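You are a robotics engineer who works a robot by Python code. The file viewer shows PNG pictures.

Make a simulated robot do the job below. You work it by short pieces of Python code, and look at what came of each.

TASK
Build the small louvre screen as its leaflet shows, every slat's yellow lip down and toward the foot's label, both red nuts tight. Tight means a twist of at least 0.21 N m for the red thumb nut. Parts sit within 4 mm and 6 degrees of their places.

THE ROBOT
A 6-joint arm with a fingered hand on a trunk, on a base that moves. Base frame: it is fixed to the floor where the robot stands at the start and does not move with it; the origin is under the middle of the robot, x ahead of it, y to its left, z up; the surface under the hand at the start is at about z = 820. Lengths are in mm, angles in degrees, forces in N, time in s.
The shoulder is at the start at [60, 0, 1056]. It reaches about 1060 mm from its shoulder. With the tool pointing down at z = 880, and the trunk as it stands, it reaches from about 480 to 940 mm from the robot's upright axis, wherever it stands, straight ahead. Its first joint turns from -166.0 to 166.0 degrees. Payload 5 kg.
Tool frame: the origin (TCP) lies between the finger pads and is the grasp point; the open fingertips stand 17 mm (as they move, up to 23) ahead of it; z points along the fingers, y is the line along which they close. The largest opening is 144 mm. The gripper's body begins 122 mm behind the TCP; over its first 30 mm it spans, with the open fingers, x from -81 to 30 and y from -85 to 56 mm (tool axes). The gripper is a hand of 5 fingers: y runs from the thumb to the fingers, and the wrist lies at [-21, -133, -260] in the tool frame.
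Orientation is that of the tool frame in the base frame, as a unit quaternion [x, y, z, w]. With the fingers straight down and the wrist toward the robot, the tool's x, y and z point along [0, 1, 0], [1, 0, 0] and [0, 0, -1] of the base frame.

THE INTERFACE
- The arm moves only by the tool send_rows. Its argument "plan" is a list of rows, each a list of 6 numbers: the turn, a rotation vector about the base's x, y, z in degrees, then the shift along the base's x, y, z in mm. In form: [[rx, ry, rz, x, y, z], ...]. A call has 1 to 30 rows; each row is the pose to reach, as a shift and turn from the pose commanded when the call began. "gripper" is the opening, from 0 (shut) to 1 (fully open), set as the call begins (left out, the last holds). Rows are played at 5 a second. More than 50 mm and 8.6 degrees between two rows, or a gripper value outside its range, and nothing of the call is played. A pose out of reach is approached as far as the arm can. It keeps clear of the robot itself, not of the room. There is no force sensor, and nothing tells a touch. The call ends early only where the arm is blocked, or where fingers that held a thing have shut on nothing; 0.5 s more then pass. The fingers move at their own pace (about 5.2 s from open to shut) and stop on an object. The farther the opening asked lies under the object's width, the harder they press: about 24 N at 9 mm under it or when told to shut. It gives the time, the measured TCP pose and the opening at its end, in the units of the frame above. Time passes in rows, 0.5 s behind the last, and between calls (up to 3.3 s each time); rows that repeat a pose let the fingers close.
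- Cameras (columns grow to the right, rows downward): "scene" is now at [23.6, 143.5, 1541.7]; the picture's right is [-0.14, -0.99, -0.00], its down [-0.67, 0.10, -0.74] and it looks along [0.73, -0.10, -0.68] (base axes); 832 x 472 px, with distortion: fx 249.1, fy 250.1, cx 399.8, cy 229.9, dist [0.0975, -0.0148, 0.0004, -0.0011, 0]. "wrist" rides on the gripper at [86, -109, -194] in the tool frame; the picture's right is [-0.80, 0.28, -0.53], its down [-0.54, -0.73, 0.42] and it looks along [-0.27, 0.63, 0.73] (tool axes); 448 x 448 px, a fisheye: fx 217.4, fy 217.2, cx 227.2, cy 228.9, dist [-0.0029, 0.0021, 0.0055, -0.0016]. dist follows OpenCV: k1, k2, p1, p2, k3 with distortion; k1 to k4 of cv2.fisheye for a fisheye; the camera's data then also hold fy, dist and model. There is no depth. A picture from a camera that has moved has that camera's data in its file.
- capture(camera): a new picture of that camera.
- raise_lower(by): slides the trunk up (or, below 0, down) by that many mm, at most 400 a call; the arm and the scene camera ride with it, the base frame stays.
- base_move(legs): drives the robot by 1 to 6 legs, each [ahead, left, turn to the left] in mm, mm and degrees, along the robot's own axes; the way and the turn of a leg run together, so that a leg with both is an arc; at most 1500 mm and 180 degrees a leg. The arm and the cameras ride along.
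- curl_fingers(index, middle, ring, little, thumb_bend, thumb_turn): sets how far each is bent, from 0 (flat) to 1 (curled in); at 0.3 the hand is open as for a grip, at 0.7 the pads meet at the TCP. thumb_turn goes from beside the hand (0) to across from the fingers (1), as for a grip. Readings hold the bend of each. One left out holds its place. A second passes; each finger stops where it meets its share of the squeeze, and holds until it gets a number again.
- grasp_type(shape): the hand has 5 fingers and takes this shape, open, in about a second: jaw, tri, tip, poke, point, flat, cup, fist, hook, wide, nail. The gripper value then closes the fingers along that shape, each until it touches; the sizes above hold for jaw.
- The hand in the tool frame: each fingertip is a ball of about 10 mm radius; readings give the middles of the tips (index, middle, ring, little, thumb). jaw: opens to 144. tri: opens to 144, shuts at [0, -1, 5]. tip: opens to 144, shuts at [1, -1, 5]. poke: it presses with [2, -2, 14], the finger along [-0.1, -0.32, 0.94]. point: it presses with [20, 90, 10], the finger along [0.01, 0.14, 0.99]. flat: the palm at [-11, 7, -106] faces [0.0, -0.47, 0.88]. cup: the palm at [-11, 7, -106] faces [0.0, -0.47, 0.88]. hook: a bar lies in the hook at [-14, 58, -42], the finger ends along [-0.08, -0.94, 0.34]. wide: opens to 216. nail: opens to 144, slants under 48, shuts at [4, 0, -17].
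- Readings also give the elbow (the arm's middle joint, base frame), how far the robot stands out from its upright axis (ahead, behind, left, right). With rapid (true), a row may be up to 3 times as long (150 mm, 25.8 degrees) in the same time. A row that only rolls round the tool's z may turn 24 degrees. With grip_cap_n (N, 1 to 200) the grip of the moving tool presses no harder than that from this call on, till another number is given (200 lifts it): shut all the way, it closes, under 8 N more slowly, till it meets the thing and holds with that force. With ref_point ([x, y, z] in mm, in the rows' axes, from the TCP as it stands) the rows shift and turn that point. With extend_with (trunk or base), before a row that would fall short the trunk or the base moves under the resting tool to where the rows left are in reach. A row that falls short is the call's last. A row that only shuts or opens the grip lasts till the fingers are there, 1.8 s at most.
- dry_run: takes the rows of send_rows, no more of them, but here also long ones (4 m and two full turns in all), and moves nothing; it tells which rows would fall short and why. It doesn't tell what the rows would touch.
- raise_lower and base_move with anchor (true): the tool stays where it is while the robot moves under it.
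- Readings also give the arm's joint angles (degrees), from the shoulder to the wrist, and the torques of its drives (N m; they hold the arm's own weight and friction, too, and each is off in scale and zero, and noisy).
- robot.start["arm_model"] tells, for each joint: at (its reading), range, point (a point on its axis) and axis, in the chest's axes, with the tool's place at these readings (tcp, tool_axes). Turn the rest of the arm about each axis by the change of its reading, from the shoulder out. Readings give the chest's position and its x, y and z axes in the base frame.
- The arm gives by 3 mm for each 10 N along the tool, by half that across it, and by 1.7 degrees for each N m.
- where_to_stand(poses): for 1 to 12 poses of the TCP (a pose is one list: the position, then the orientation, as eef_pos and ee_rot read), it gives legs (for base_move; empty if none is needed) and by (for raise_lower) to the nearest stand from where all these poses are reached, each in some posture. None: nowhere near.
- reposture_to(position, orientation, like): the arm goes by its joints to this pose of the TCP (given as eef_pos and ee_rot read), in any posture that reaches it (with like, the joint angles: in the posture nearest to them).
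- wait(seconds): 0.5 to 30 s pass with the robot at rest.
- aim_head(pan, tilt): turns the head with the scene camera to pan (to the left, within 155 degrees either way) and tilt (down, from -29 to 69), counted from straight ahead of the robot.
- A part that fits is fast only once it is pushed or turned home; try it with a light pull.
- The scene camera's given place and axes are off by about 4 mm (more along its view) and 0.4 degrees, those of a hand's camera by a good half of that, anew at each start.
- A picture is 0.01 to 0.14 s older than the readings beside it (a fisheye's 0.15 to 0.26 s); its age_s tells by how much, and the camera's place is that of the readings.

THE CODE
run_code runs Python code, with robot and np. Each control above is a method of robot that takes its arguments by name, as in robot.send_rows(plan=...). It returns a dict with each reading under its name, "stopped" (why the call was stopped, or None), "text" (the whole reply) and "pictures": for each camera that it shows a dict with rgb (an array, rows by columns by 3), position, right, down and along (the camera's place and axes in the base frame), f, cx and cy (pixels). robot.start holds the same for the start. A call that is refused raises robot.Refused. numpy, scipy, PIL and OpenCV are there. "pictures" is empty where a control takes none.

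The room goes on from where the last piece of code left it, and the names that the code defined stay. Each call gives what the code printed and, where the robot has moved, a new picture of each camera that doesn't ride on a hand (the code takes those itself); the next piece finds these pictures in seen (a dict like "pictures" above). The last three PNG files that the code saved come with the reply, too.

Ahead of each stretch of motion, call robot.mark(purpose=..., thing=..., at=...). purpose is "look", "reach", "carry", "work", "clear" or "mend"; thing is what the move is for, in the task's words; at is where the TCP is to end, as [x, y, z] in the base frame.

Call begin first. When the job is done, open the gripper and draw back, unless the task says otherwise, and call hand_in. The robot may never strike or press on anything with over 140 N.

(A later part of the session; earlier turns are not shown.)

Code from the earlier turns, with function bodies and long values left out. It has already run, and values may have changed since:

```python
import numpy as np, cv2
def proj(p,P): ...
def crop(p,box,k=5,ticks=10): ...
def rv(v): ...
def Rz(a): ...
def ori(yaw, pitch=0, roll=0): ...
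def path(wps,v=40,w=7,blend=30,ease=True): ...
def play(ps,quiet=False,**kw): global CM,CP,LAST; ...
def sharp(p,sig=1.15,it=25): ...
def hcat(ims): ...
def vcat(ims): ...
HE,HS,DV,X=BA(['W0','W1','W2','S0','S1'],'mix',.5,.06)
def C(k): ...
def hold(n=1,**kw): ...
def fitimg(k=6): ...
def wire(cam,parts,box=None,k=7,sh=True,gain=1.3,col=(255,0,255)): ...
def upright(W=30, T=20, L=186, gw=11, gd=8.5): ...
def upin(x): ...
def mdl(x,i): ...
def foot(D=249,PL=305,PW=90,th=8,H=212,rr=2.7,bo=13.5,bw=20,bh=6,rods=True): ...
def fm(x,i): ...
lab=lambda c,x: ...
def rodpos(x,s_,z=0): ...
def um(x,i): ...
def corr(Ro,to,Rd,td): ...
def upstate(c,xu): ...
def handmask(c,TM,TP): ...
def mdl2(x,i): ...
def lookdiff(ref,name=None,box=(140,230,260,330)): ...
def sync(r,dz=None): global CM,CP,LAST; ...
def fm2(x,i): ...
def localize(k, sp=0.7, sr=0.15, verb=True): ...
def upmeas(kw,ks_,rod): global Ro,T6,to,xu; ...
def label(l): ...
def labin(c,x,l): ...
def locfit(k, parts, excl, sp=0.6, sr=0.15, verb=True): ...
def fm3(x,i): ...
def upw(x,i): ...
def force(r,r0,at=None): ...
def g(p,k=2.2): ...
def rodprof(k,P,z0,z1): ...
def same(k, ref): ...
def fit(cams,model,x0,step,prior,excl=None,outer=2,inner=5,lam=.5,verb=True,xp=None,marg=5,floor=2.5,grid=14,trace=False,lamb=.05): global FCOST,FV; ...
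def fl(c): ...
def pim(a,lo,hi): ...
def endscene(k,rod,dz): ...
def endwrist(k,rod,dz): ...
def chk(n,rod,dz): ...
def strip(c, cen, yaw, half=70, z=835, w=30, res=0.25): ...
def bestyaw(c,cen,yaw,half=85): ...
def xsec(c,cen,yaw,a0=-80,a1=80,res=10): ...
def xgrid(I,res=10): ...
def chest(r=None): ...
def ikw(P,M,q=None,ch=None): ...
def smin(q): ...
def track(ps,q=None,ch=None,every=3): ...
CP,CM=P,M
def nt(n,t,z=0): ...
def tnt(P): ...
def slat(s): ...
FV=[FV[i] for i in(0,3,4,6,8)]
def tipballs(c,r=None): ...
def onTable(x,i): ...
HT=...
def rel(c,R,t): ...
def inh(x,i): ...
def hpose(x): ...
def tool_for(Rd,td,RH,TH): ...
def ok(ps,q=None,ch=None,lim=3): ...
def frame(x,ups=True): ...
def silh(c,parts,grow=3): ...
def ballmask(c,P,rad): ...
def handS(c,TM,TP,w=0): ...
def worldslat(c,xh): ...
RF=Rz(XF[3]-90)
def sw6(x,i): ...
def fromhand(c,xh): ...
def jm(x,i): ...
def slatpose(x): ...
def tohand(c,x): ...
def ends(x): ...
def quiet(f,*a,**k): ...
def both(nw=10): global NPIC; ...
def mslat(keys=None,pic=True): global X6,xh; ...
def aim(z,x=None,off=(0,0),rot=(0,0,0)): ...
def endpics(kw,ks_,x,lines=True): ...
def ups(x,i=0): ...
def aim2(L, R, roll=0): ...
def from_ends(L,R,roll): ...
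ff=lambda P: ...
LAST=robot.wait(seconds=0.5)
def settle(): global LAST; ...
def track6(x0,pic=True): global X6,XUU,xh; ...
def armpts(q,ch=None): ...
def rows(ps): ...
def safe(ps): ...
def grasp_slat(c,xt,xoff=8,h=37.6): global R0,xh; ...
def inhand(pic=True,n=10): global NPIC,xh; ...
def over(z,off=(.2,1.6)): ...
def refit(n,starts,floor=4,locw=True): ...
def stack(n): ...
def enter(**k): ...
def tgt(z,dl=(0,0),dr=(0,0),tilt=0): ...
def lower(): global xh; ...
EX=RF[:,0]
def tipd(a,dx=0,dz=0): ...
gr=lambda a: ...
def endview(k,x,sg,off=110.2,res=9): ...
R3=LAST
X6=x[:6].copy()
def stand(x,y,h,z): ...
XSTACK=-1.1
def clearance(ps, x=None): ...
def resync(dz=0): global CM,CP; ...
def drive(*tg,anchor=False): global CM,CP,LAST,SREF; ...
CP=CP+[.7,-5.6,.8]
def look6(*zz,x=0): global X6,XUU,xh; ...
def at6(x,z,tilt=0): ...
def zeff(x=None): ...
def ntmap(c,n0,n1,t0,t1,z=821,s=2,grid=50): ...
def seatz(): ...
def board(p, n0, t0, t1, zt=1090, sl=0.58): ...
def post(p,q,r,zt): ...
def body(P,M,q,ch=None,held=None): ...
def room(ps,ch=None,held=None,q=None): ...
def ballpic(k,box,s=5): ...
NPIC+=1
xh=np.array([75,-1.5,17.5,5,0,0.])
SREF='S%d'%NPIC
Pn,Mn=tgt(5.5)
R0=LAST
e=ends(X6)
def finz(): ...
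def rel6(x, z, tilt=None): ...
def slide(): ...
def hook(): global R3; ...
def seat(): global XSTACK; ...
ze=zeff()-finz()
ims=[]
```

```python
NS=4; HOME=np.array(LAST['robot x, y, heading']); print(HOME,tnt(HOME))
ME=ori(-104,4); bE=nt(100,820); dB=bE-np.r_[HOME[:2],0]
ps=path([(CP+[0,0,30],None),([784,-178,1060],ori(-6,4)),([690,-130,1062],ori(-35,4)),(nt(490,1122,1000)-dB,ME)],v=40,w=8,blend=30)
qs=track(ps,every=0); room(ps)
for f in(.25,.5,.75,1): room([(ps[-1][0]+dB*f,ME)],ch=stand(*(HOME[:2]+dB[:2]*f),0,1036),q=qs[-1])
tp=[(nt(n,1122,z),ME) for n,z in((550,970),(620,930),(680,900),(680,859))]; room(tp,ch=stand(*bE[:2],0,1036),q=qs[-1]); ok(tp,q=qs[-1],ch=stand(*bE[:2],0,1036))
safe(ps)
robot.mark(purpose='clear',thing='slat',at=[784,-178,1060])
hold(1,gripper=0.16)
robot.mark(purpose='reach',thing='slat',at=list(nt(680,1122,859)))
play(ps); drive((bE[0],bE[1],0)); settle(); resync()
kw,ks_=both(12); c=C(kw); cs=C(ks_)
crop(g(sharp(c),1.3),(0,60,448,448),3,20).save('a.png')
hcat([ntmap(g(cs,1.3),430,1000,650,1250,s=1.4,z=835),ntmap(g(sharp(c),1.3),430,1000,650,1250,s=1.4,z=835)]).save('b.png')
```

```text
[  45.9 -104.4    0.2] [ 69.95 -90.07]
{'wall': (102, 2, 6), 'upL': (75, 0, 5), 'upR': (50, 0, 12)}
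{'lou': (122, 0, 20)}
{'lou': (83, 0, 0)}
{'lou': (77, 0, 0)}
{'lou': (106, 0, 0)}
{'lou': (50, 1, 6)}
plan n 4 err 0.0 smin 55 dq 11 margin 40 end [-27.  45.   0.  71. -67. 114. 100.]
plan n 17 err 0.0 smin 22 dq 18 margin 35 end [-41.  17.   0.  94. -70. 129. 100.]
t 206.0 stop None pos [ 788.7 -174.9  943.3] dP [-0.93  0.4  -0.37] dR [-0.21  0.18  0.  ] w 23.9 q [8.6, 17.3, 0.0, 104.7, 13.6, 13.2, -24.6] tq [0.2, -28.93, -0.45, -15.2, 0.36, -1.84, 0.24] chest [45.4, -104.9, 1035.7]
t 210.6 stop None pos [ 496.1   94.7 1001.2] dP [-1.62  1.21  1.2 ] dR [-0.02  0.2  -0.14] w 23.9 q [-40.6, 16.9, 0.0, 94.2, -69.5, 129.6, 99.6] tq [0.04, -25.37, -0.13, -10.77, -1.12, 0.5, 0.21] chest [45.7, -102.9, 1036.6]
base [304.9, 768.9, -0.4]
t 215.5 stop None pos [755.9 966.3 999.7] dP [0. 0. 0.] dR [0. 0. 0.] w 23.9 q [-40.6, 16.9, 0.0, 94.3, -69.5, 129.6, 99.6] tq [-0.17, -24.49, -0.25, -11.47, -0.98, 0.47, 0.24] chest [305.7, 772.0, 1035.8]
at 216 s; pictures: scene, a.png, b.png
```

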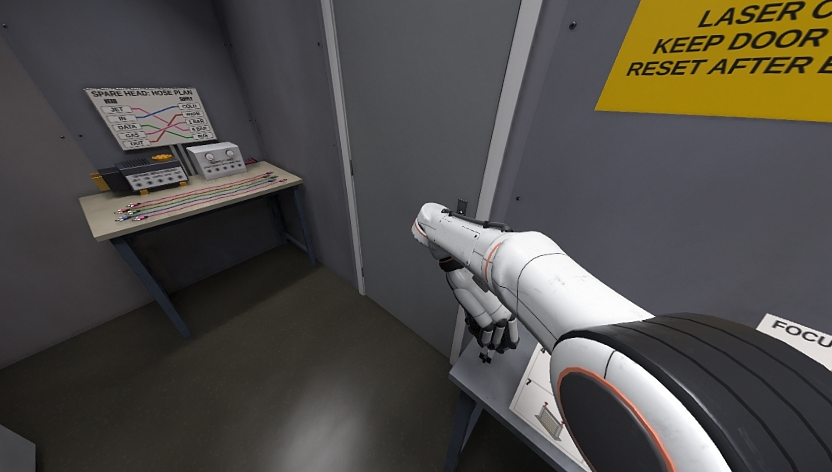

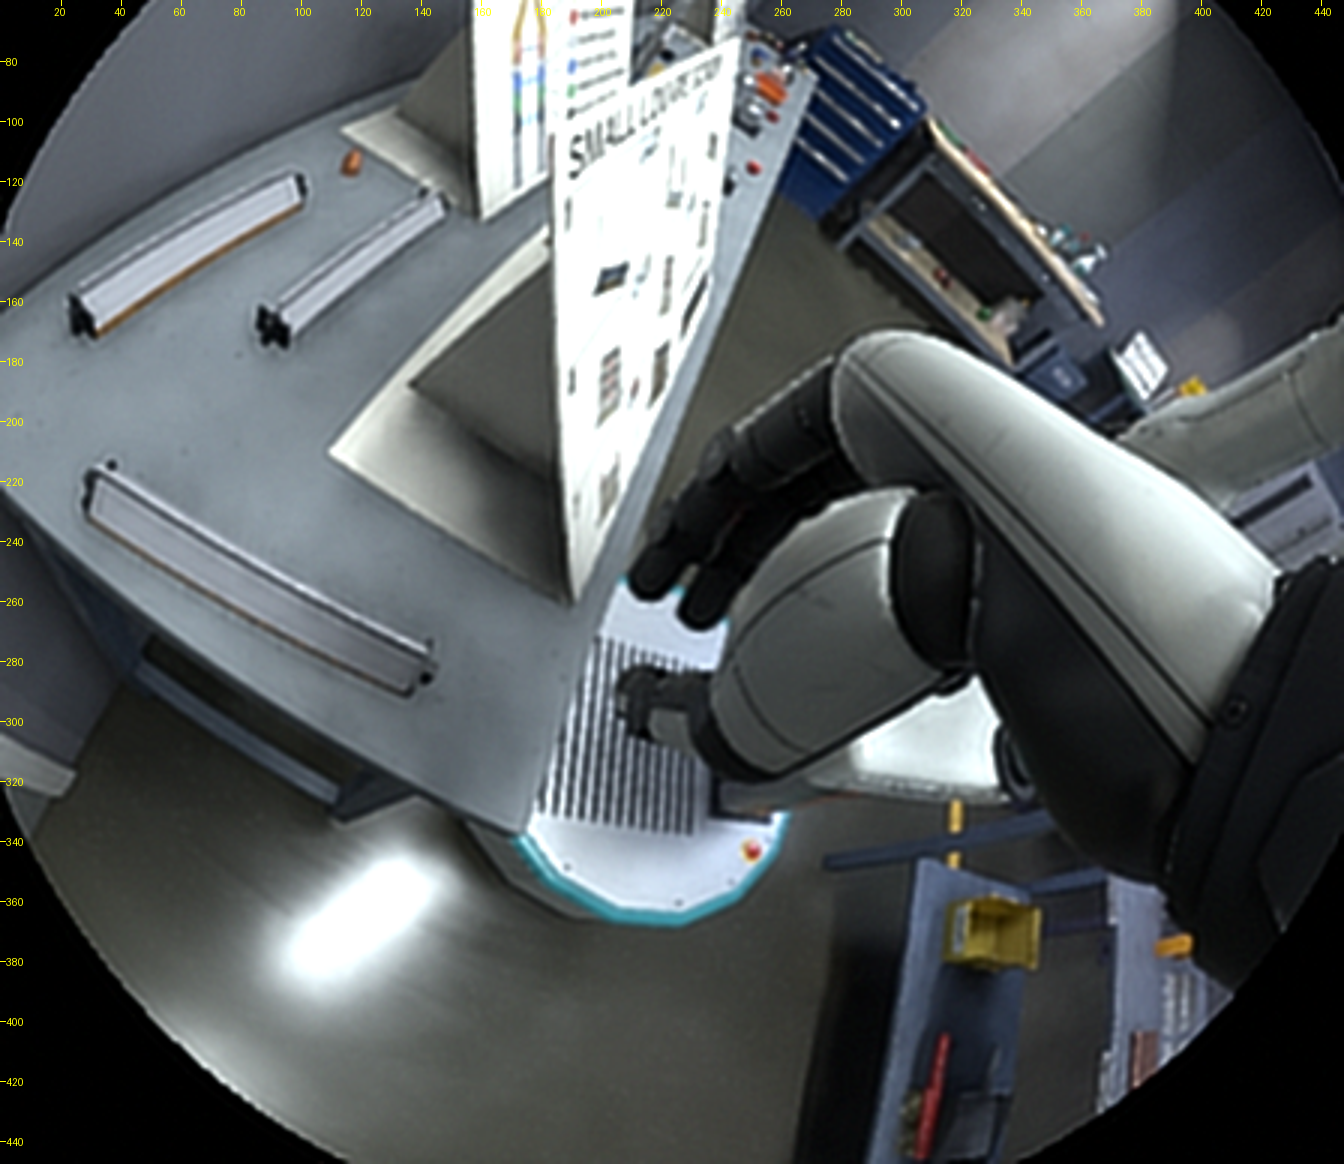

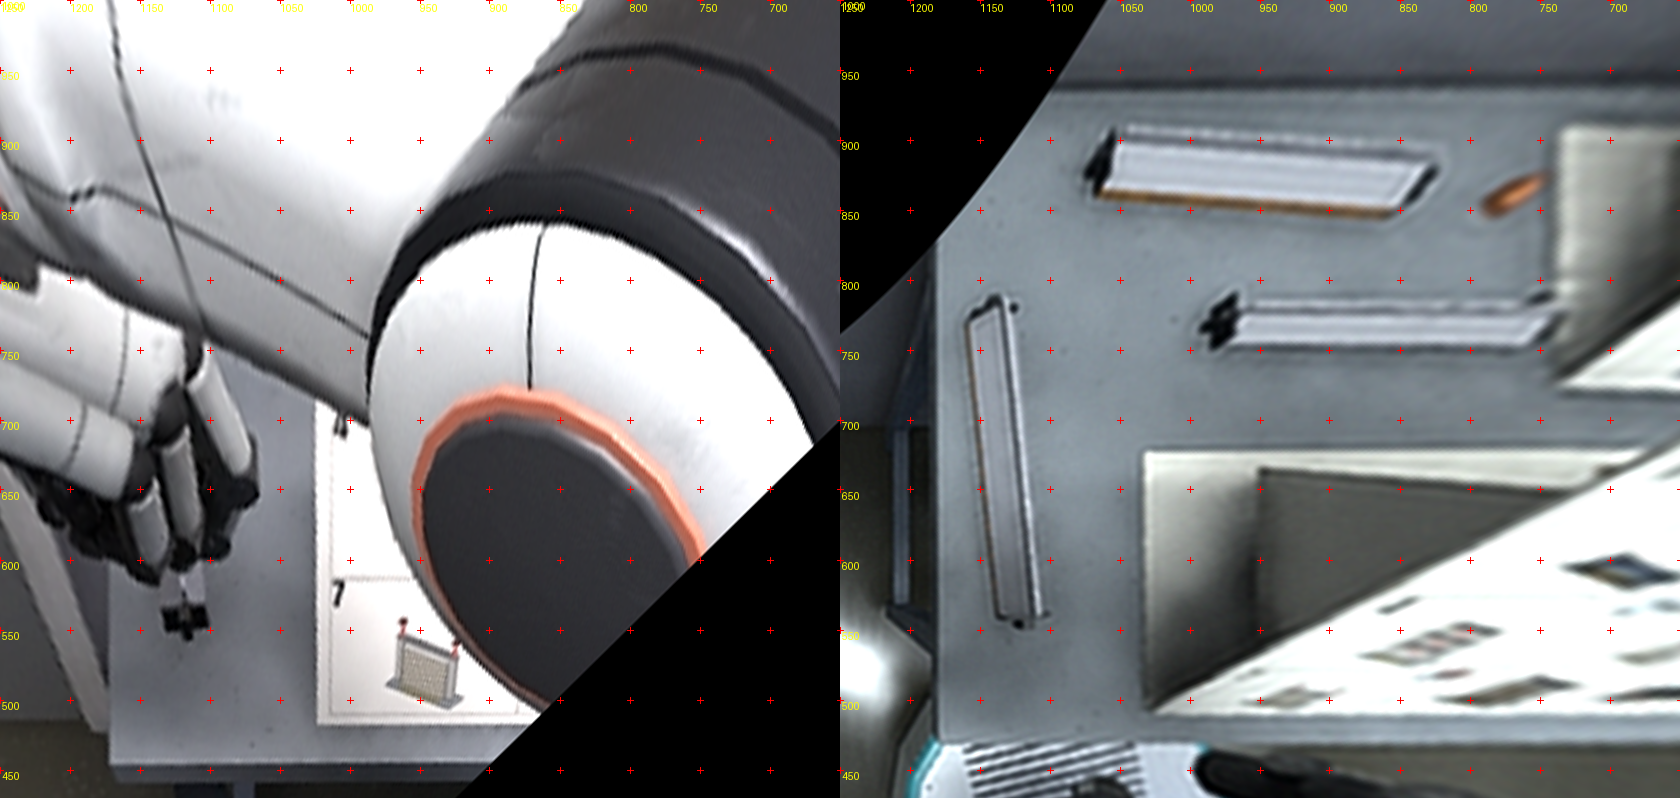

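```python
def fitT(cams,x0,ex,dys=(0,),pr=(4,4,2,.7),dn=(0,)):
    best=None
    for dy in dys:
      for d in dn:
        x1=np.array(x0,float); x1[:2]+=Rz(x0[2])[:2,0]*d; x1[2]+=dy
        x,sd=fit(cams,onTable,x1,[.5,.5,.2,.5],list(pr),excl=ex,verb=False,outer=3); cc=np.mean([np.mean(np.log(1+((v.Y-v.syn)**2).mean(1)/16)) for v in FV])
        if best is None or cc<best[0]: best=(cc,x)
    print(best[1],tnt(best[1]),round(best[0],3)); return best[1]
KFAR=kw
xE=fitT([c],[*nt(668,1131)[:2],-104.1+5.8,821.2],[HT],dn=(0,-3,3))
xF=fitT([c],[*nt(768,866)[:2],165.9,821.2],[HT],dn=(0,-3,3))
xG=fitT([c],[*nt(873,951)[:2],-14.1-4,821.2],[HT],dn=(0,-3,3))
wire(c,onTable(xE,0)+onTable(xF,0)+onTable(xG,0),k=6).save('a.png')
Rs=Rz(xE[2]-90); Pd=np.r_[xE[:2],821.2]+Rs@[-8,.6,37.6+24]; Md=ori(xE[2],4)
ps=path([(Pd+nt(-30,0,22),Md),(Pd,Md)],v=35,blend=20); room(ps); play(safe(ps)); settle()
kw,ks_=both(15); c=C(kw); xt=fitT([c],xE,[HT],pr=(2,2,1,2),dn=(0,-2,2)); print(c['TP'])
wire(c,onTable(xt,0)+onTable(xF,0)+onTable(xG,0),box=(20,60,320,350),k=4).save('b.png')
```

```text
[923.26 931.38 -98.2  820.38] [ 668.55 1128.24] 0.214
[957.28 651.96 165.48 820.56] [769.62 865.53] 0.437
[1084.69  709.66  -17.97  822.08] [879.13 952.52] 0.292
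{'lou': (54, 3, 5)}
plan n 8 err 0.0 smin 61 dq 4 margin 37 end [-29.  41.   0.  76. -68. 111.  98.]
t 218.1 stop None pos [929.  929.4 882.7] dP [-2.09 -0.25 -0.1 ] dR [-0.02  0.06  0.05] w 23.9 q [-29.1, 40.4, 0.0, 75.7, -67.7, 111.2, 98.0] tq [-0.23, -33.83, -0.06, -11.11, -1.49, 0.47, 0.25] chest [304.9, 772.6, 1035.9]
[923.12 932.13 -98.1  822.23] [ 668.23 1128.93] 0.245
[930.14 929.31 883.08]
at 219 s; pictures: scene, a.png, b.png
```

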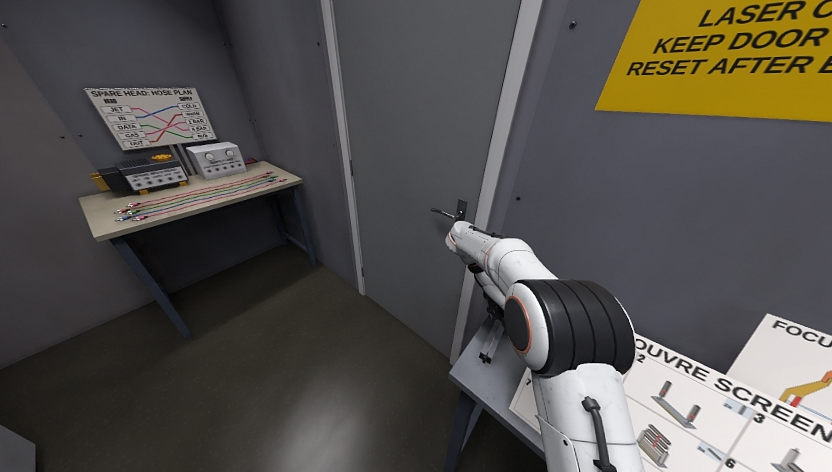

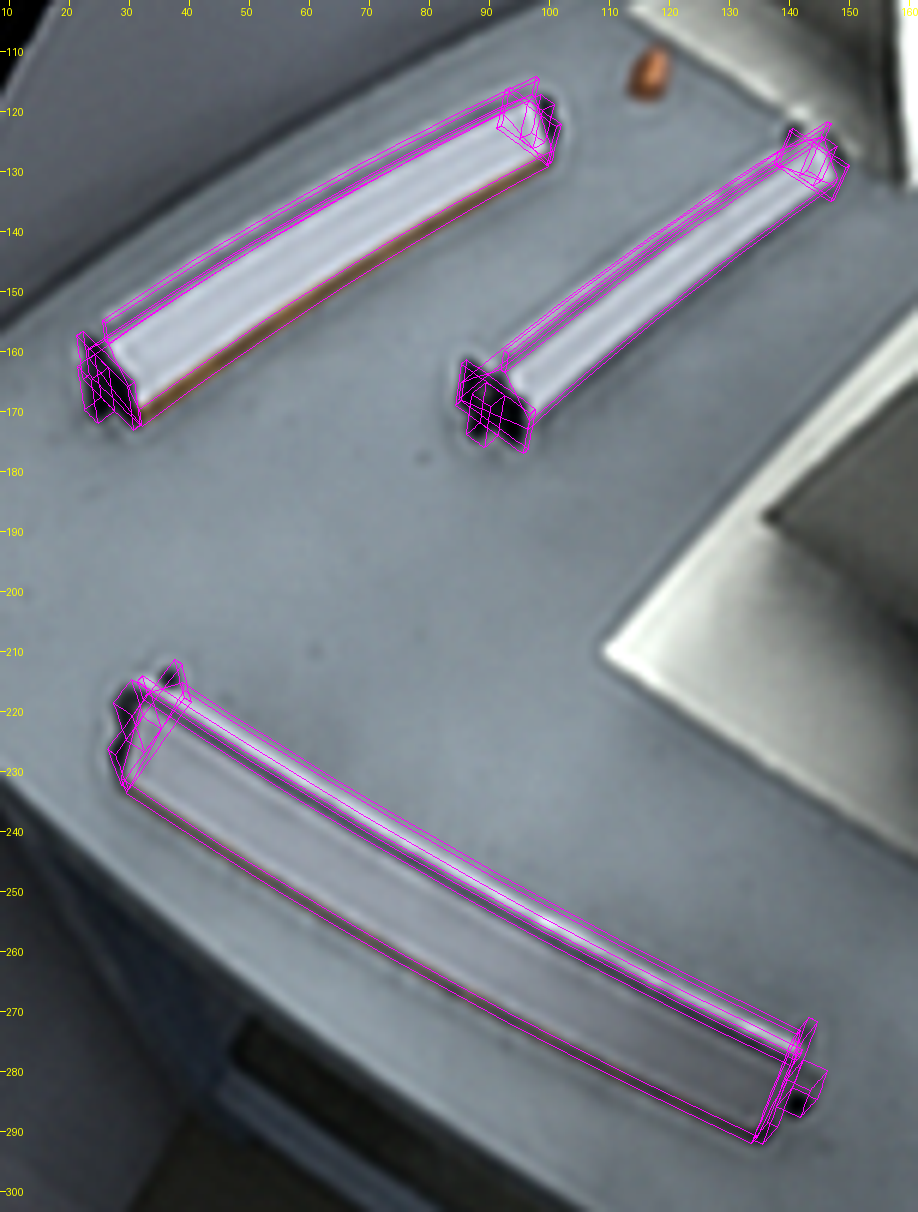

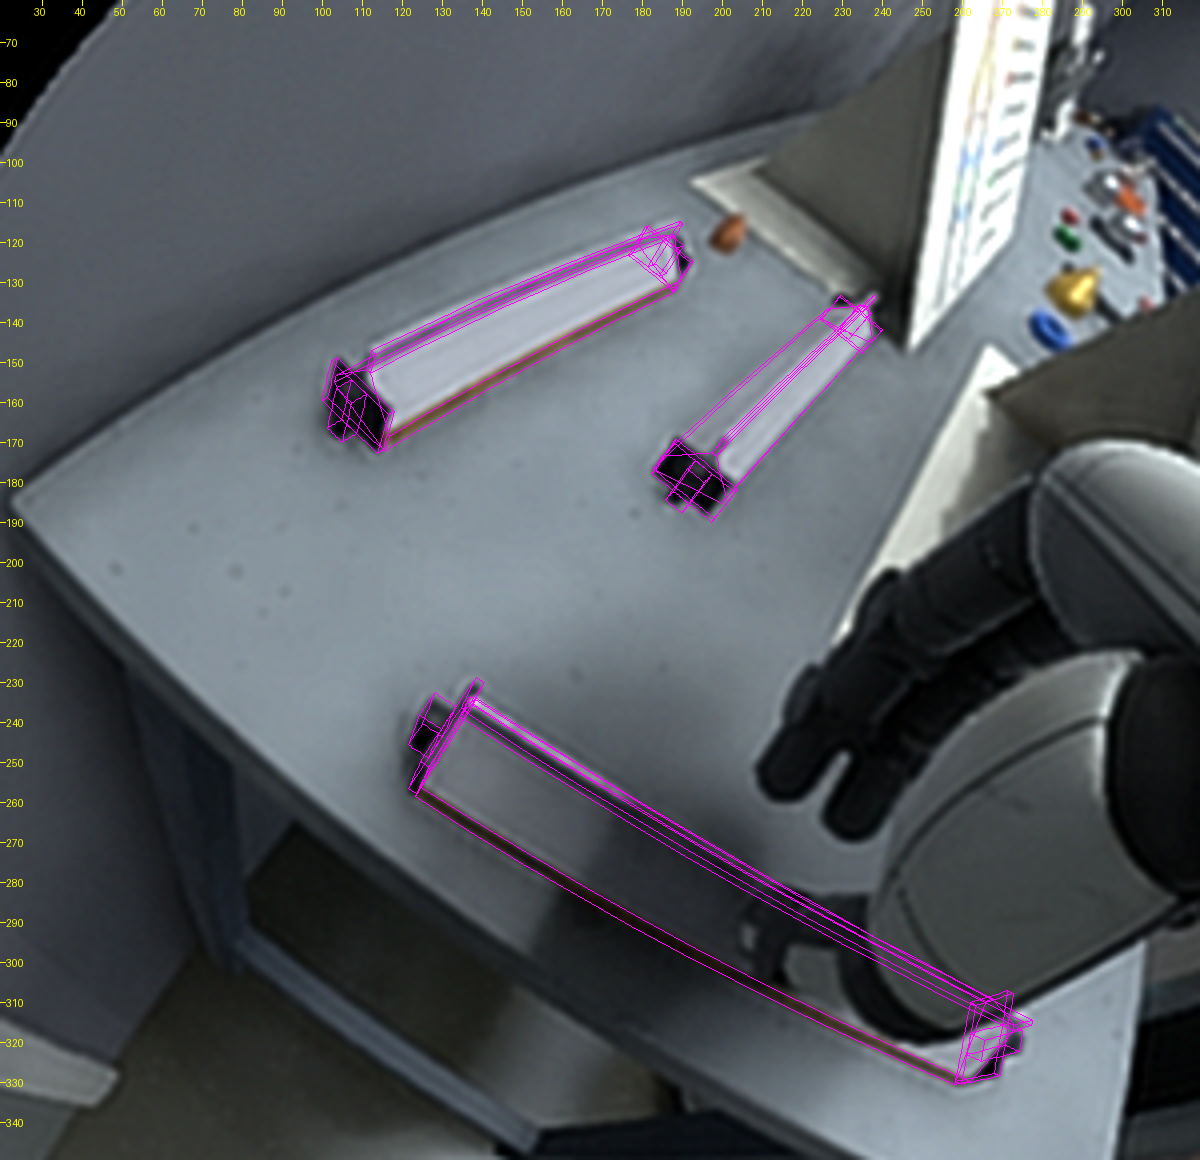

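```python
KE=kw; xt[3]=821.6
grasp_slat(c,xt,xoff=8)
robot.mark(purpose='carry',thing='slat',at=[789,-176,968])
dB=np.r_[HOME[:2]-LAST['robot x, y, heading'][:2],0]
ps=path([(CP+[0,0,35],None),(nt(520,1130,990),ori(-75,4)),(nt(520,980,1070),ori(-20,5))],v=36,w=7,blend=25)
qs=track(ps,every=0); room(ps,held=xh); b=np.array(LAST['robot x, y, heading'])
for f in(.25,.5,.75,1): room([(ps[-1][0]+dB*f,ps[-1][1])],ch=stand(*(b[:2]+dB[:2]*f),0,1036),q=qs[-1],held=xh)
safe(ps)
```

```text
t 219.8 stop None pos [931.1 929.6 858.8] dP [-0.81 -1.14 -0.12] dR [-0.    0.09 -0.26] w 23.9 q [-29.2, 42.4, 0.0, 76.0, -66.4, 108.5, 100.6] tq [0.3, -34.32, -0.09, -10.91, -1.46, 0.52, 0.21] chest [305.0, 772.6, 1035.9]
t 221.3 stop None pos [931.2 930.  859.1] dP [-0.71 -0.74  0.18] dR [-0.    0.09 -0.26] w 0.0 q [-29.2, 42.4, 0.0, 75.9, -66.4, 108.6, 100.5] tq [-0.12, -33.53, -0.07, -11.27, -1.41, 0.65, 0.13] chest [304.9, 772.6, 1035.9]
[[11.9, 6.5, 4.6], [-12.2, 6.6, 6.2], [-35.5, -10.5, -80.8], [-51.0, -11.1, -89.8], [-0.1, -12.2, 4.2]] [ 0.5  -0.33 -0.56]
{'lou': (54, 2, 9)}
{'lou': (69, 0, 41)}
{'lou': (78, 0, 41)}
{}
{}
plan n 16 err 0.0 smin 57 dq 11 margin 12 end [-21. -35.   0. 135. -50.  60.  39.]
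at 221 s; pictures: scene
```

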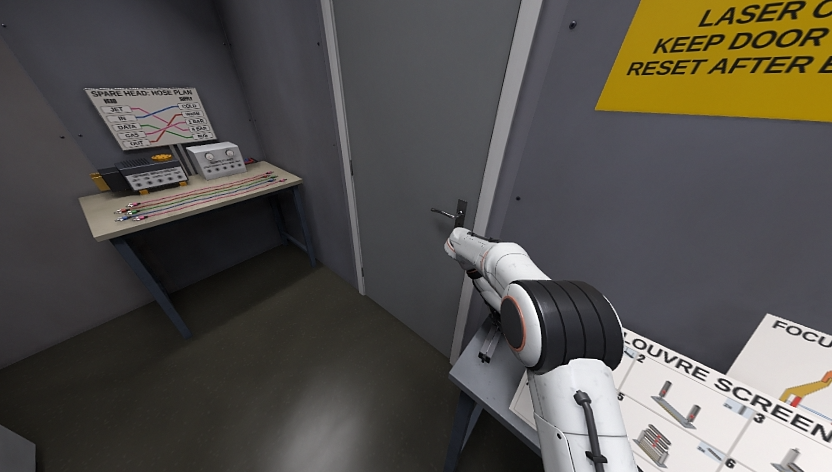

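```python
ps=path([(CP+[0,0,35],None),(nt(560,1150,990),ori(-75,4)),(nt(515,1130,1060),ori(-35,5))],v=36,w=7,blend=25)
qs=track(ps,every=0); o=room(ps,held=xh); mn=min(v[0] for v in o.values())
for f in(.1,.25,.5,.75,1): o=room([(ps[-1][0]+dB*f,ps[-1][1])],ch=stand(*(b[:2]+dB[:2]*f),0,1036),q=qs[-1],held=xh); mn=min(mn,min(v[0] for v in o.values()))
assert mn>30
play(safe(ps)); drive(HOME); settle(); resync(); inhand(pic=False)
def tofoot(*via):
    global R0,SREF,xh
    xh=xh+[0,0,0,0,0,.8]
    Po,Mo=over(42); Pq,Mq=over(8)
    ps=path([*via,(Po,Mo),(Pq,Mq)],v=40,w=7,blend=20); cl=clearance(ps); print(cl); o=room(ps[:-5],held=xh); assert min(cl[:-2])>9 and min(v[0] for v in o.values())>9
    play(safe(ps)); settle(); R0=LAST; SREF=None
    track6(from_ends((.2,1.6,8),(.2,1.6,8),0)); SREF='S%d'%NPIC; print(DV[SREF])
tofoot(([700,-130,1095],ori(-15,5)))
```

```text
{'lou': (59, 2, 9)}
{'lou': (74, 0, 45)}
{'lou': (48, 0, 41)}
{'lou': (56, 0, 41)}
{'lou': (84, 0, 41)}
{}
plan n 13 err 0.0 smin 61 dq 6 margin 30 end [-45. -10.   0. 117. -68.  84.  70.]
t 224.4 stop None pos [ 774.7  970.2 1061.1] dP [-0.07 -0.29  1.1 ] dR [ 0.01 -0.1   0.08] w 0.0 q [-45.5, -9.8, 0.0, 116.7, -68.5, 84.1, 70.2] tq [-0.25, -15.9, -0.05, -14.34, -2.14, -0.38, 0.19] chest [304.4, 772.7, 1035.5]
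base [45.5, -104.3, 0.0]
t 229.2 stop None pos [ 513.8   98.6 1059.4] dP [0. 0. 0.] dR [0. 0. 0.] w 0.0 q [-45.5, -9.8, 0.0, 116.8, -68.5, 84.0, 70.4] tq [-0.25, -15.66, -0.2, -14.21, -2.19, -0.5, 0.18] chest [45.1, -103.7, 1036.6]
xh [-8.77 -3.1  20.65 10.37  0.13  1.76] 0.479
[277, 241, 206, 172, 139, 108, 79, 55, 28, 13, 13, 6]
{'upL': (80, 6, 42), 'upR': (146, 6, 52)}
plan n 12 err 0.0 smin 43 dq 13 margin 29 end [  9.  11.   0.  95.   2.  31. -21.]
t 233.2 stop None pos [ 787.8 -176.6 1068.2] dP [-0.09  0.47  1.39] dR [-0.17 -0.03 -0.01] w 0.0 q [9.3, 10.9, 0.0, 95.1, 1.2, 31.4, -20.7] tq [-0.42, -28.55, 0.41, -16.7, 0.55, -2.0, 0.29] chest [46.0, -104.3, 1034.6]
76 [ 0.74 -0.82 13.27] [ 0.73 -0.58 11.8 ] roll 0.7 ups [-0.21  0.08  0.39  0.78  0.9  -1.76] cost 3348 dv [ 0.55 -0.69 -0.23  0.1  -0.16 -0.09]
xh [-8.82 -5.41 16.1   9.67  0.54  2.33]
[ 0.48  0.07  0.12  0.09 -0.02 -0.09]
at 234 s; pictures: scene, b.png
```

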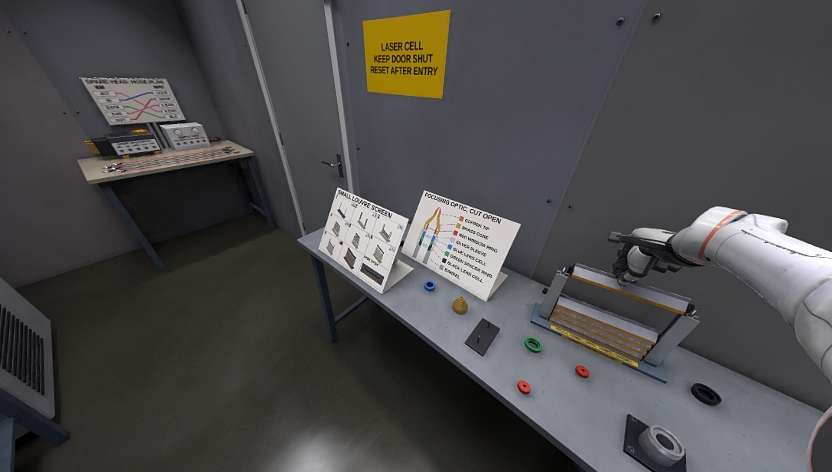

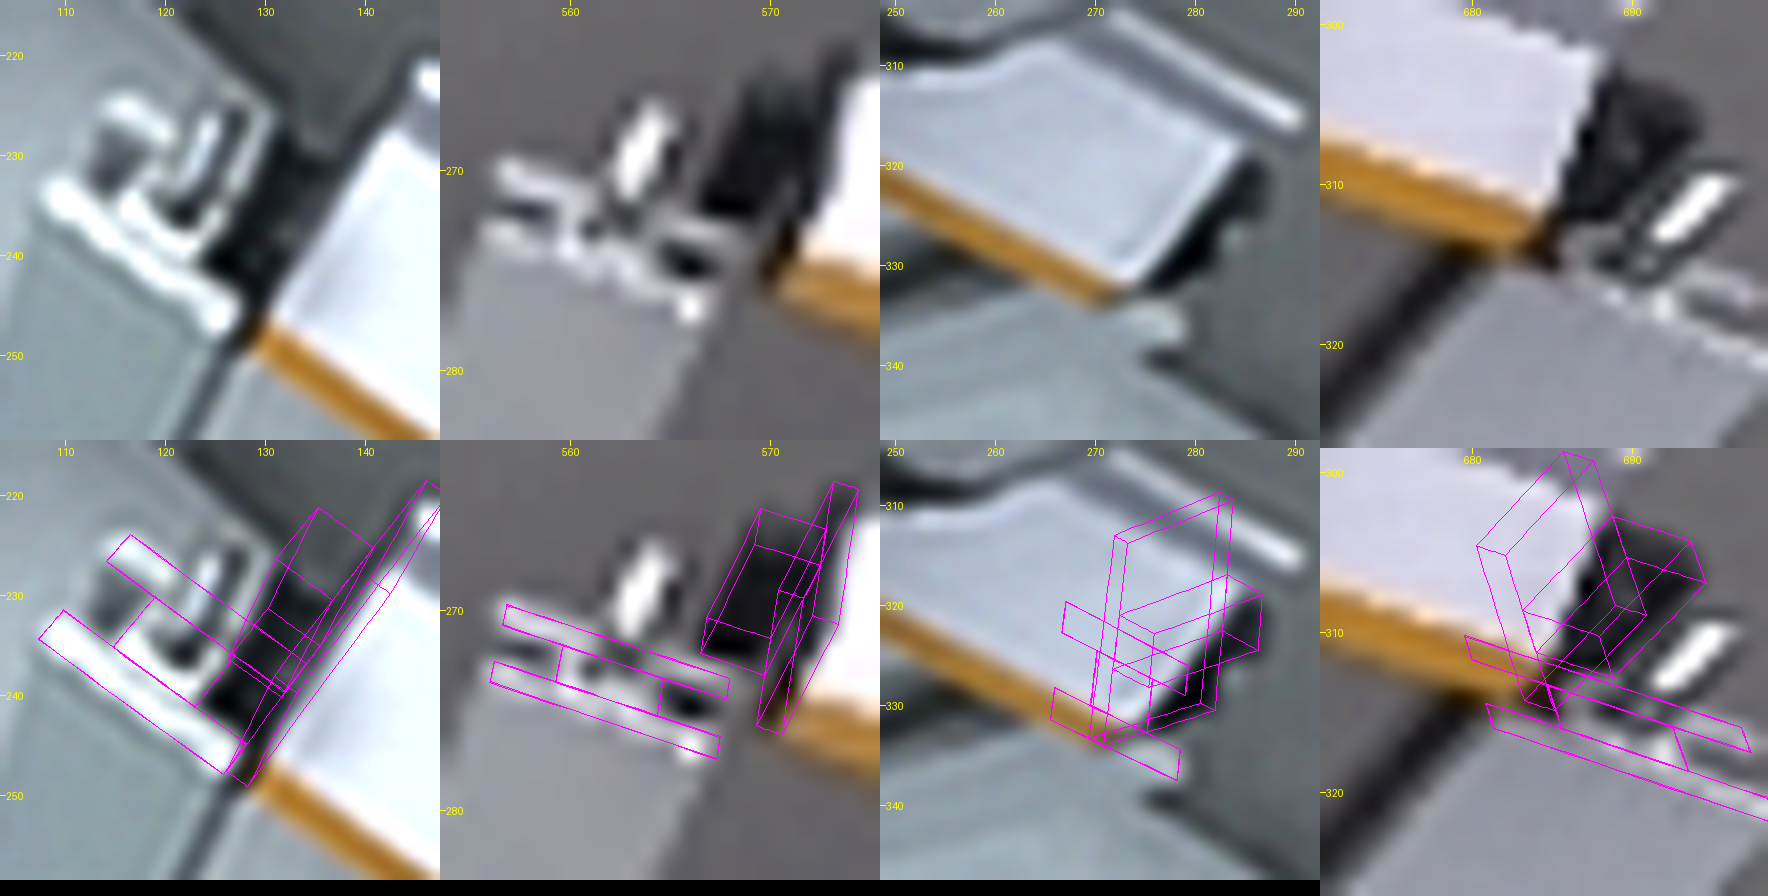

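```python
def feed():
    global R0
    Pn,Mn=tgt(5.5); play(path([(Pn,Mn)],v=2.5,w=1,ease=False)); settle(); R0=LAST
    track6(from_ends((.2,1.6,5.5),(.2,1.6,5.5),0)); e=ends(X6)
    if abs(e[0][1]-1.8-XUU[1])<1.6 and abs(e[1][1]-1.2-XUU[4])<1.6:
        play([tgt(z) for z in(4,2,0,-2.5)]); settle(); print(force(LAST,R0)); track6(from_ends((.2,1.3,-2.5),(.2,1.6,-2.5),0)); e=ends(X6)
        return max(e[0][2],e[1][2])<-.5
    return False
print('in',feed())
```

```text
t 234.8 stop None pos [ 790.3 -177.6 1060.4] dP [-0.8  -0.8   0.71] dR [-0.1  -0.23 -0.03] w 0.0 q [9.0, 11.8, 0.0, 94.7, 0.4, 31.3, -20.0] tq [-0.44, -27.96, 0.17, -16.32, 0.6, -2.15, 0.23] chest [46.1, -104.3, 1034.6]
77 [0.08 1.7  5.32] [0.08 1.39 4.38] roll -0.8 ups [-0.2   0.1  -0.06  0.75  0.27 -2.9 ] cost 3274 dv [-0.44 -0.79  0.68  0.22 -0.27 -0.09]
xh [-8.34 -4.78 17.4  10.8   0.55  2.54]
t 236.4 stop None pos [ 790.2 -175.9 1052.5] dP [-0.51  1.    0.18] dR [ 0.04 -0.08 -0.  ] w 0.0 q [8.9, 11.5, 0.0, 96.3, 1.2, 29.0, -19.7] tq [0.4, -28.34, 0.22, -16.13, 0.61, -2.14, 0.19] chest [46.1, -104.2, 1034.6]
[ 0.27 -0.3  -0.35]
78 [-0.58  0.71 -2.87] [-0.6   2.81 -0.86] roll 0.2 ups [-0.18  0.02 -0.03  1.04  0.85 -3.32] cost 3177 dv [-0.17 -0.38  1.06  0.12 -0.1  -0.06]
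xh [-8.27 -4.81 16.98 10.36  0.1   1.88]
in True
at 237 s; pictures: scene, b.png
```

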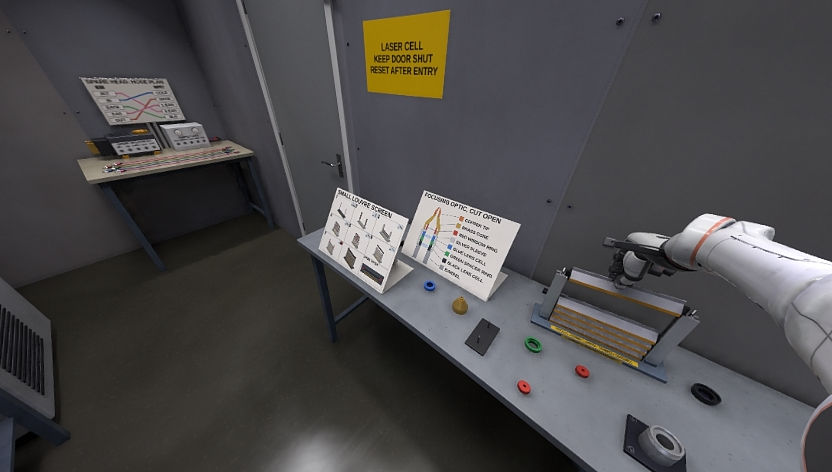

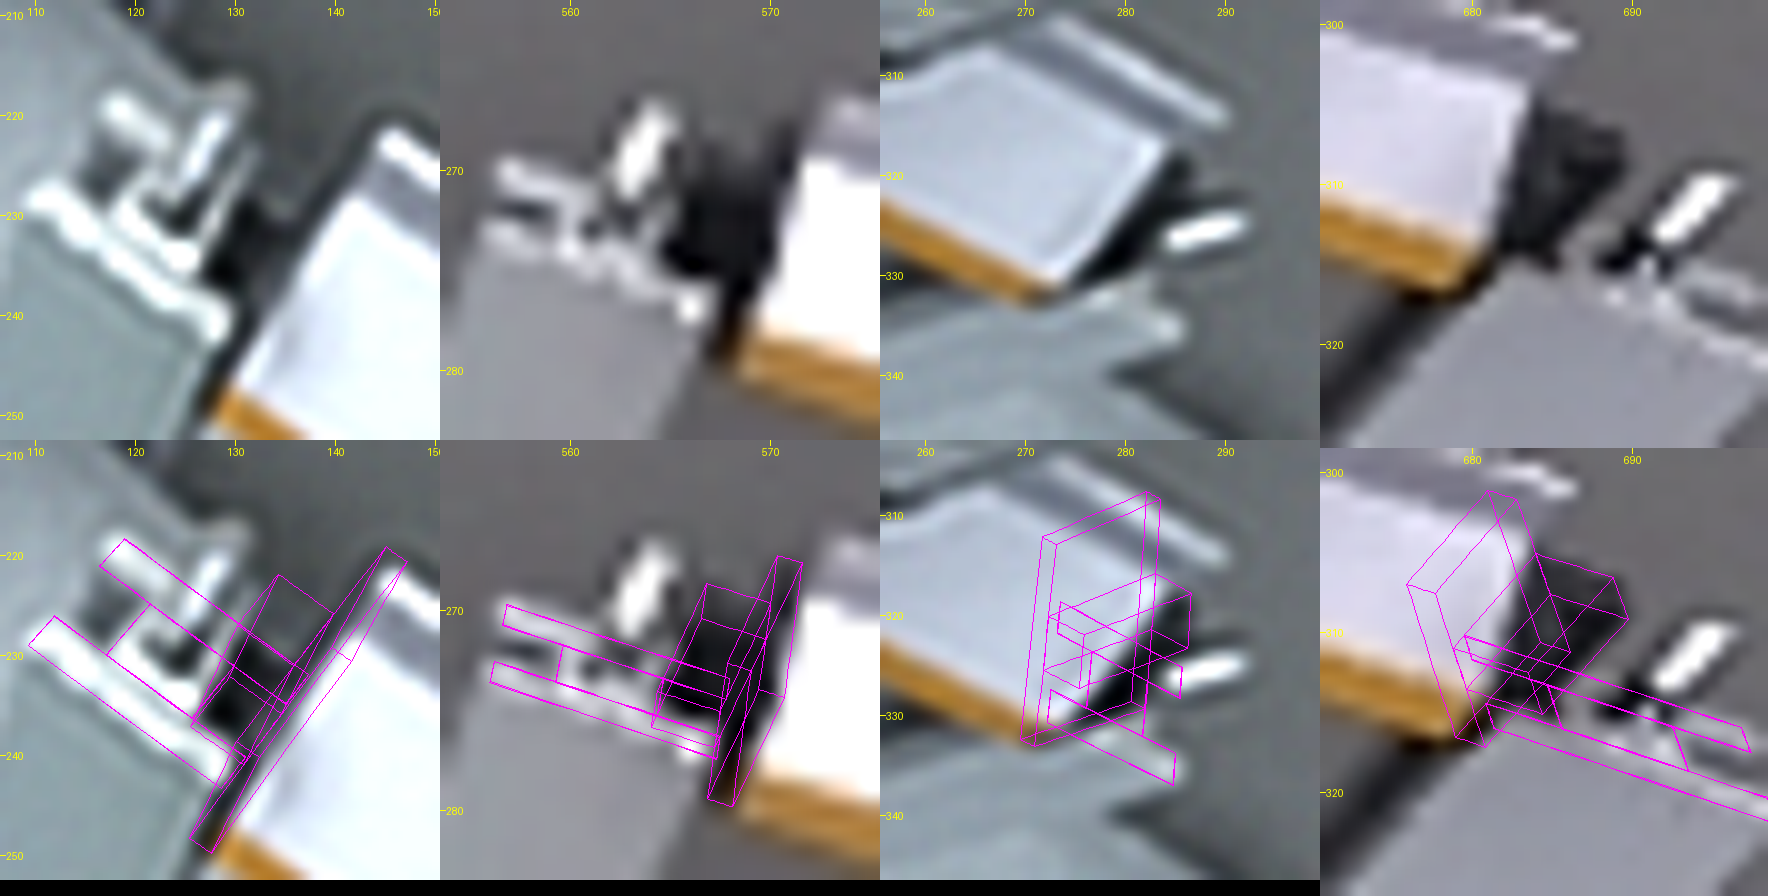

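```python
play([(CP+[0,0,-1.5],CM),(CP+[0,0,-3],CM)]); settle(); print(force(LAST,R0)); track6(from_ends((-.4,1,-7),(-.4,2,-3),0)); print(zeff())
```

```text
t 237.6 stop None pos [ 791.6 -175.7 1050.2] dP [0.89 1.2  0.88] dR [ 0.04 -0.08 -0.  ] w 0.0 q [8.9, 11.8, 0.0, 96.4, 1.4, 28.6, -19.8] tq [-0.01, -28.69, 0.0, -16.09, 0.48, -2.1, 0.25] chest [46.1, -104.3, 1034.6]
[ 0.15 -0.12 -0.73]
79 [-0.11  1.89 -5.91] [-0.13  3.09 -3.07] roll 0.4 ups [-0.11  0.03 -0.01  0.59  1.04 -2.14] cost 3142 dv [ 0.78 -0.78  0.24  0.18 -0.07 -0.1 ]
xh [-8.3  -5.17 16.21 10.05 -0.07  2.06]
[-6.16 -1.46]
at 238 s; pictures: scene, b.png
```

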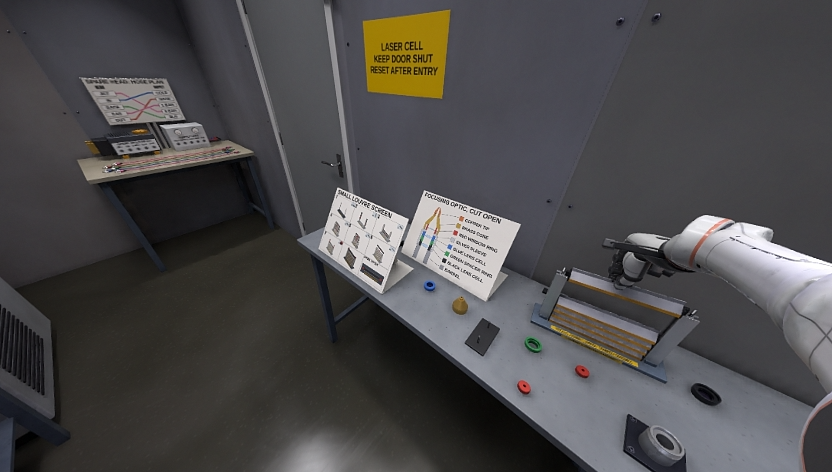

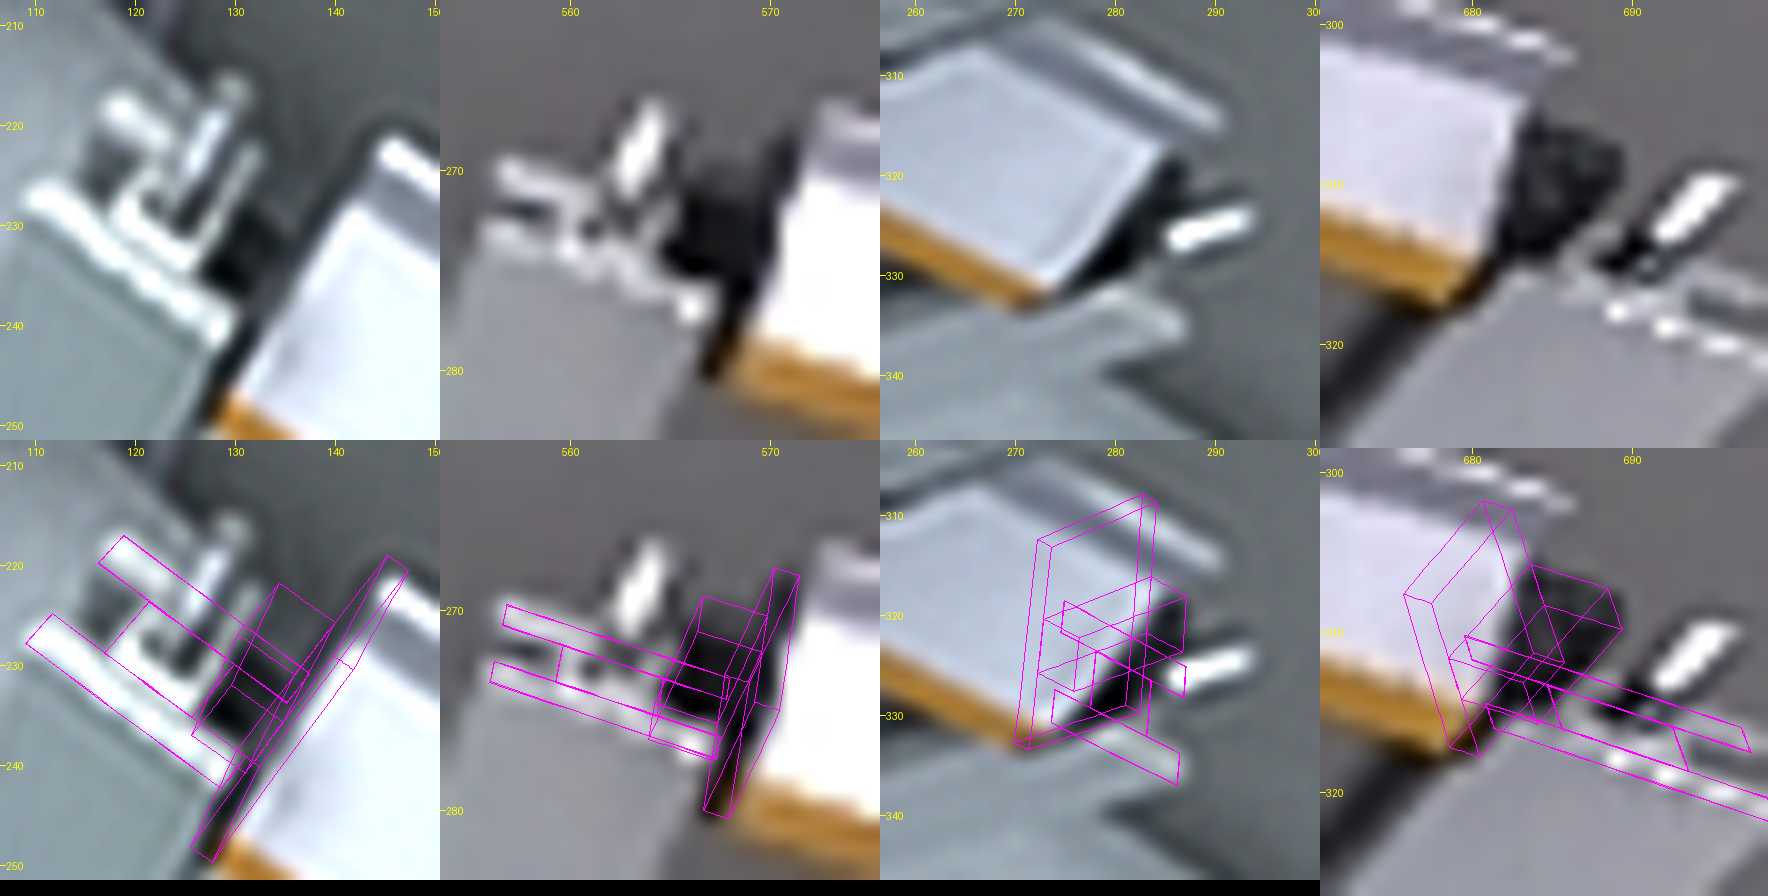

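```python
def zeff(x=None):
    e=ends(X6 if x is None else x); return np.array([e[0][2]+.7*(e[0][1]-1.8),e[1][2]+.4*(e[1][1]-1.8)])
def finish():
    slide(); ze=zeff()-finz()
    if abs(ze[0])<2.8 and -7<ze[1]<2:
        okk=hook(); print('passed',okk)
        if okk: print('seated',seat())
finish()
```

```text
t 239.9 stop None pos [ 790.9 -177.5  980.1] dP [0.27 0.16 1.42] dR [-0.16 -0.01 -0.18] w 0.0 q [9.4, 15.1, 0.0, 102.3, 11.9, 18.3, -24.9] tq [-0.41, -28.09, -0.07, -15.23, 0.54, -2.16, 0.13] chest [46.0, -104.3, 1034.6]
[ 0.01 -0.35  0.5 ]
80 [ -0.92   1.63 -71.72] [ -1.05   3.45 -79.19] roll 1.5 ups [-0.11  0.13  0.42  0.08  0.51 -0.9 ] cost 3514 dv [ 0.16 -0.72  0.03  0.21 -0.07 -0.13]
xh [-7.82 -5.   16.33  8.9   1.58  2.07]
zeff-fin [ 2.36 -4.33]
d -0.21864083331446693 dx 0.3934929395808098
t 241.8 stop None pos [ 790.2 -175.4  979.3] dP [-0.67 -0.12  3.04] dR [ 0.02 -0.3  -0.05] w 0.0 q [9.1, 15.1, 0.0, 102.6, 10.9, 17.5, -23.6] tq [-2.35, -26.94, -0.32, -13.84, 0.88, -1.34, 0.36] chest [45.8, -104.7, 1034.6]
[ 0.26 -3.44  2.57]
81 [ -1.33   2.45 -72.23] [ -1.51   3.43 -81.24] roll 1.6 ups [-0.19  0.03  0.76 -0.44  0.2  -0.9 ] cost 3463 dv [ 0.29 -2.09 -0.97  0.24  0.07 -0.11]
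81 [ -1.34   2.37 -72.15] [ -1.52   3.4  -81.24] roll 1.6 ups [-0.19  0.03  0.77 -0.46  0.18 -0.85] cost 3537 dv [ 0.29 -2.09 -0.97  0.24  0.07 -0.11]
xh [-7.98 -4.99 16.54  9.04  2.44  2.34]
zeff-fin [ 2.42 -6.39]
passed False
at 242 s; pictures: scene
```

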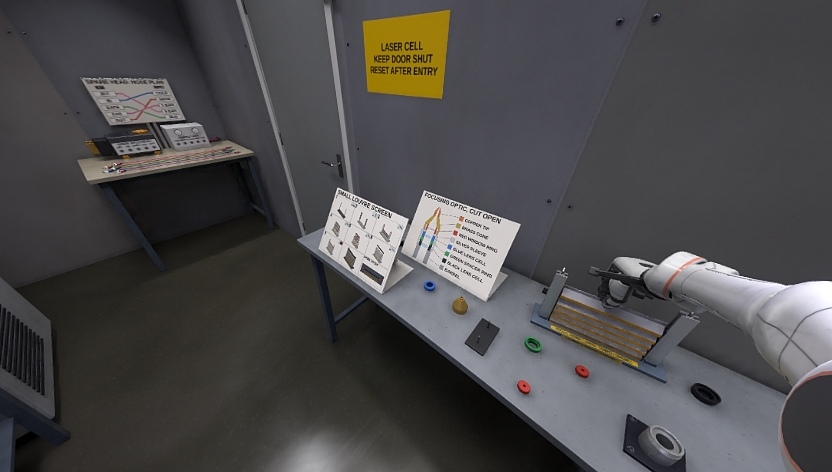

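```python
def finz(): return seatz()+15
robot.mark(purpose='mend',thing='slat',at=[790,-175,968])
P0,M0=CP.copy(),CM.copy(); zf=finz()
play([(P0+[0,0,a]+EX*b,M0) for a,b in((2.5,1.8),(5.2,1.8),(5.5,1),(5.5,0),(5,-.3),(3.2,-.3))]); settle(); print(force(LAST,R3))
look6((zf-3,zf-3),(zf,zf-6),x=XSTACK); print('zeff-fin',zeff()-zf)
if zeff().max()<zf-1.2: print('seated',seat())
```

```text
t 243.7 stop None pos [ 791.1 -176.6  980.8] dP [ 0.2  -1.62  1.34] dR [-0.06 -0.22 -0.06] w 0.0 q [9.0, 15.0, 0.0, 102.5, 10.1, 17.8, -23.0] tq [-1.44, -28.0, -0.12, -15.09, 0.88, -1.75, 0.34] chest [46.0, -104.5, 1034.6]
[ 0.28 -2.27  0.36]
82 [ -1.29   1.99 -74.22] [ -1.3    3.5  -75.16] roll 2.0 ups [-0.24  0.09  0.62  0.01  0.59 -0.88] cost 3588 dv [ 0.28 -0.72 -0.18  0.15  0.06 -0.04]
82 [ -1.29   2.08 -74.4 ] [ -1.3    3.44 -75.17] roll 1.9 ups [-0.25  0.09  0.64 -0.03  0.56 -0.9 ] cost 3551 dv [ 0.28 -0.72 -0.18  0.15  0.06 -0.04]
xh [-8.46 -5.19 15.96  8.67  0.41  2.06]
zeff-fin [-2.2  -2.51]
t 245.6 stop None pos [ 791.1 -175.9  969. ] dP [0.32 0.27 2.98] dR [ 0.02 -0.3  -0.05] w 0.0 q [9.0, 15.7, 0.0, 103.3, 12.6, 16.0, -24.6] tq [-0.08, -26.1, -0.07, -12.98, 0.47, -1.48, 0.1] chest [45.8, -104.2, 1034.7]
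seat force [1.34 0.45 3.97]
83 [ -1.14   1.73 -86.51] [ -1.14   2.05 -87.25] roll -1.0 ups [ 0.01  0.07  0.72  0.01  0.06 -0.98] cost 3561 dv [ 0.31 -0.76 -1.04  0.27 -0.   -0.08]
xh [-8.35 -4.96 16.53 11.63  0.33  2.3 ]
zeff-seat [ 0.44 -0.15]
seated True
at 246 s; pictures: scene, a.png
```

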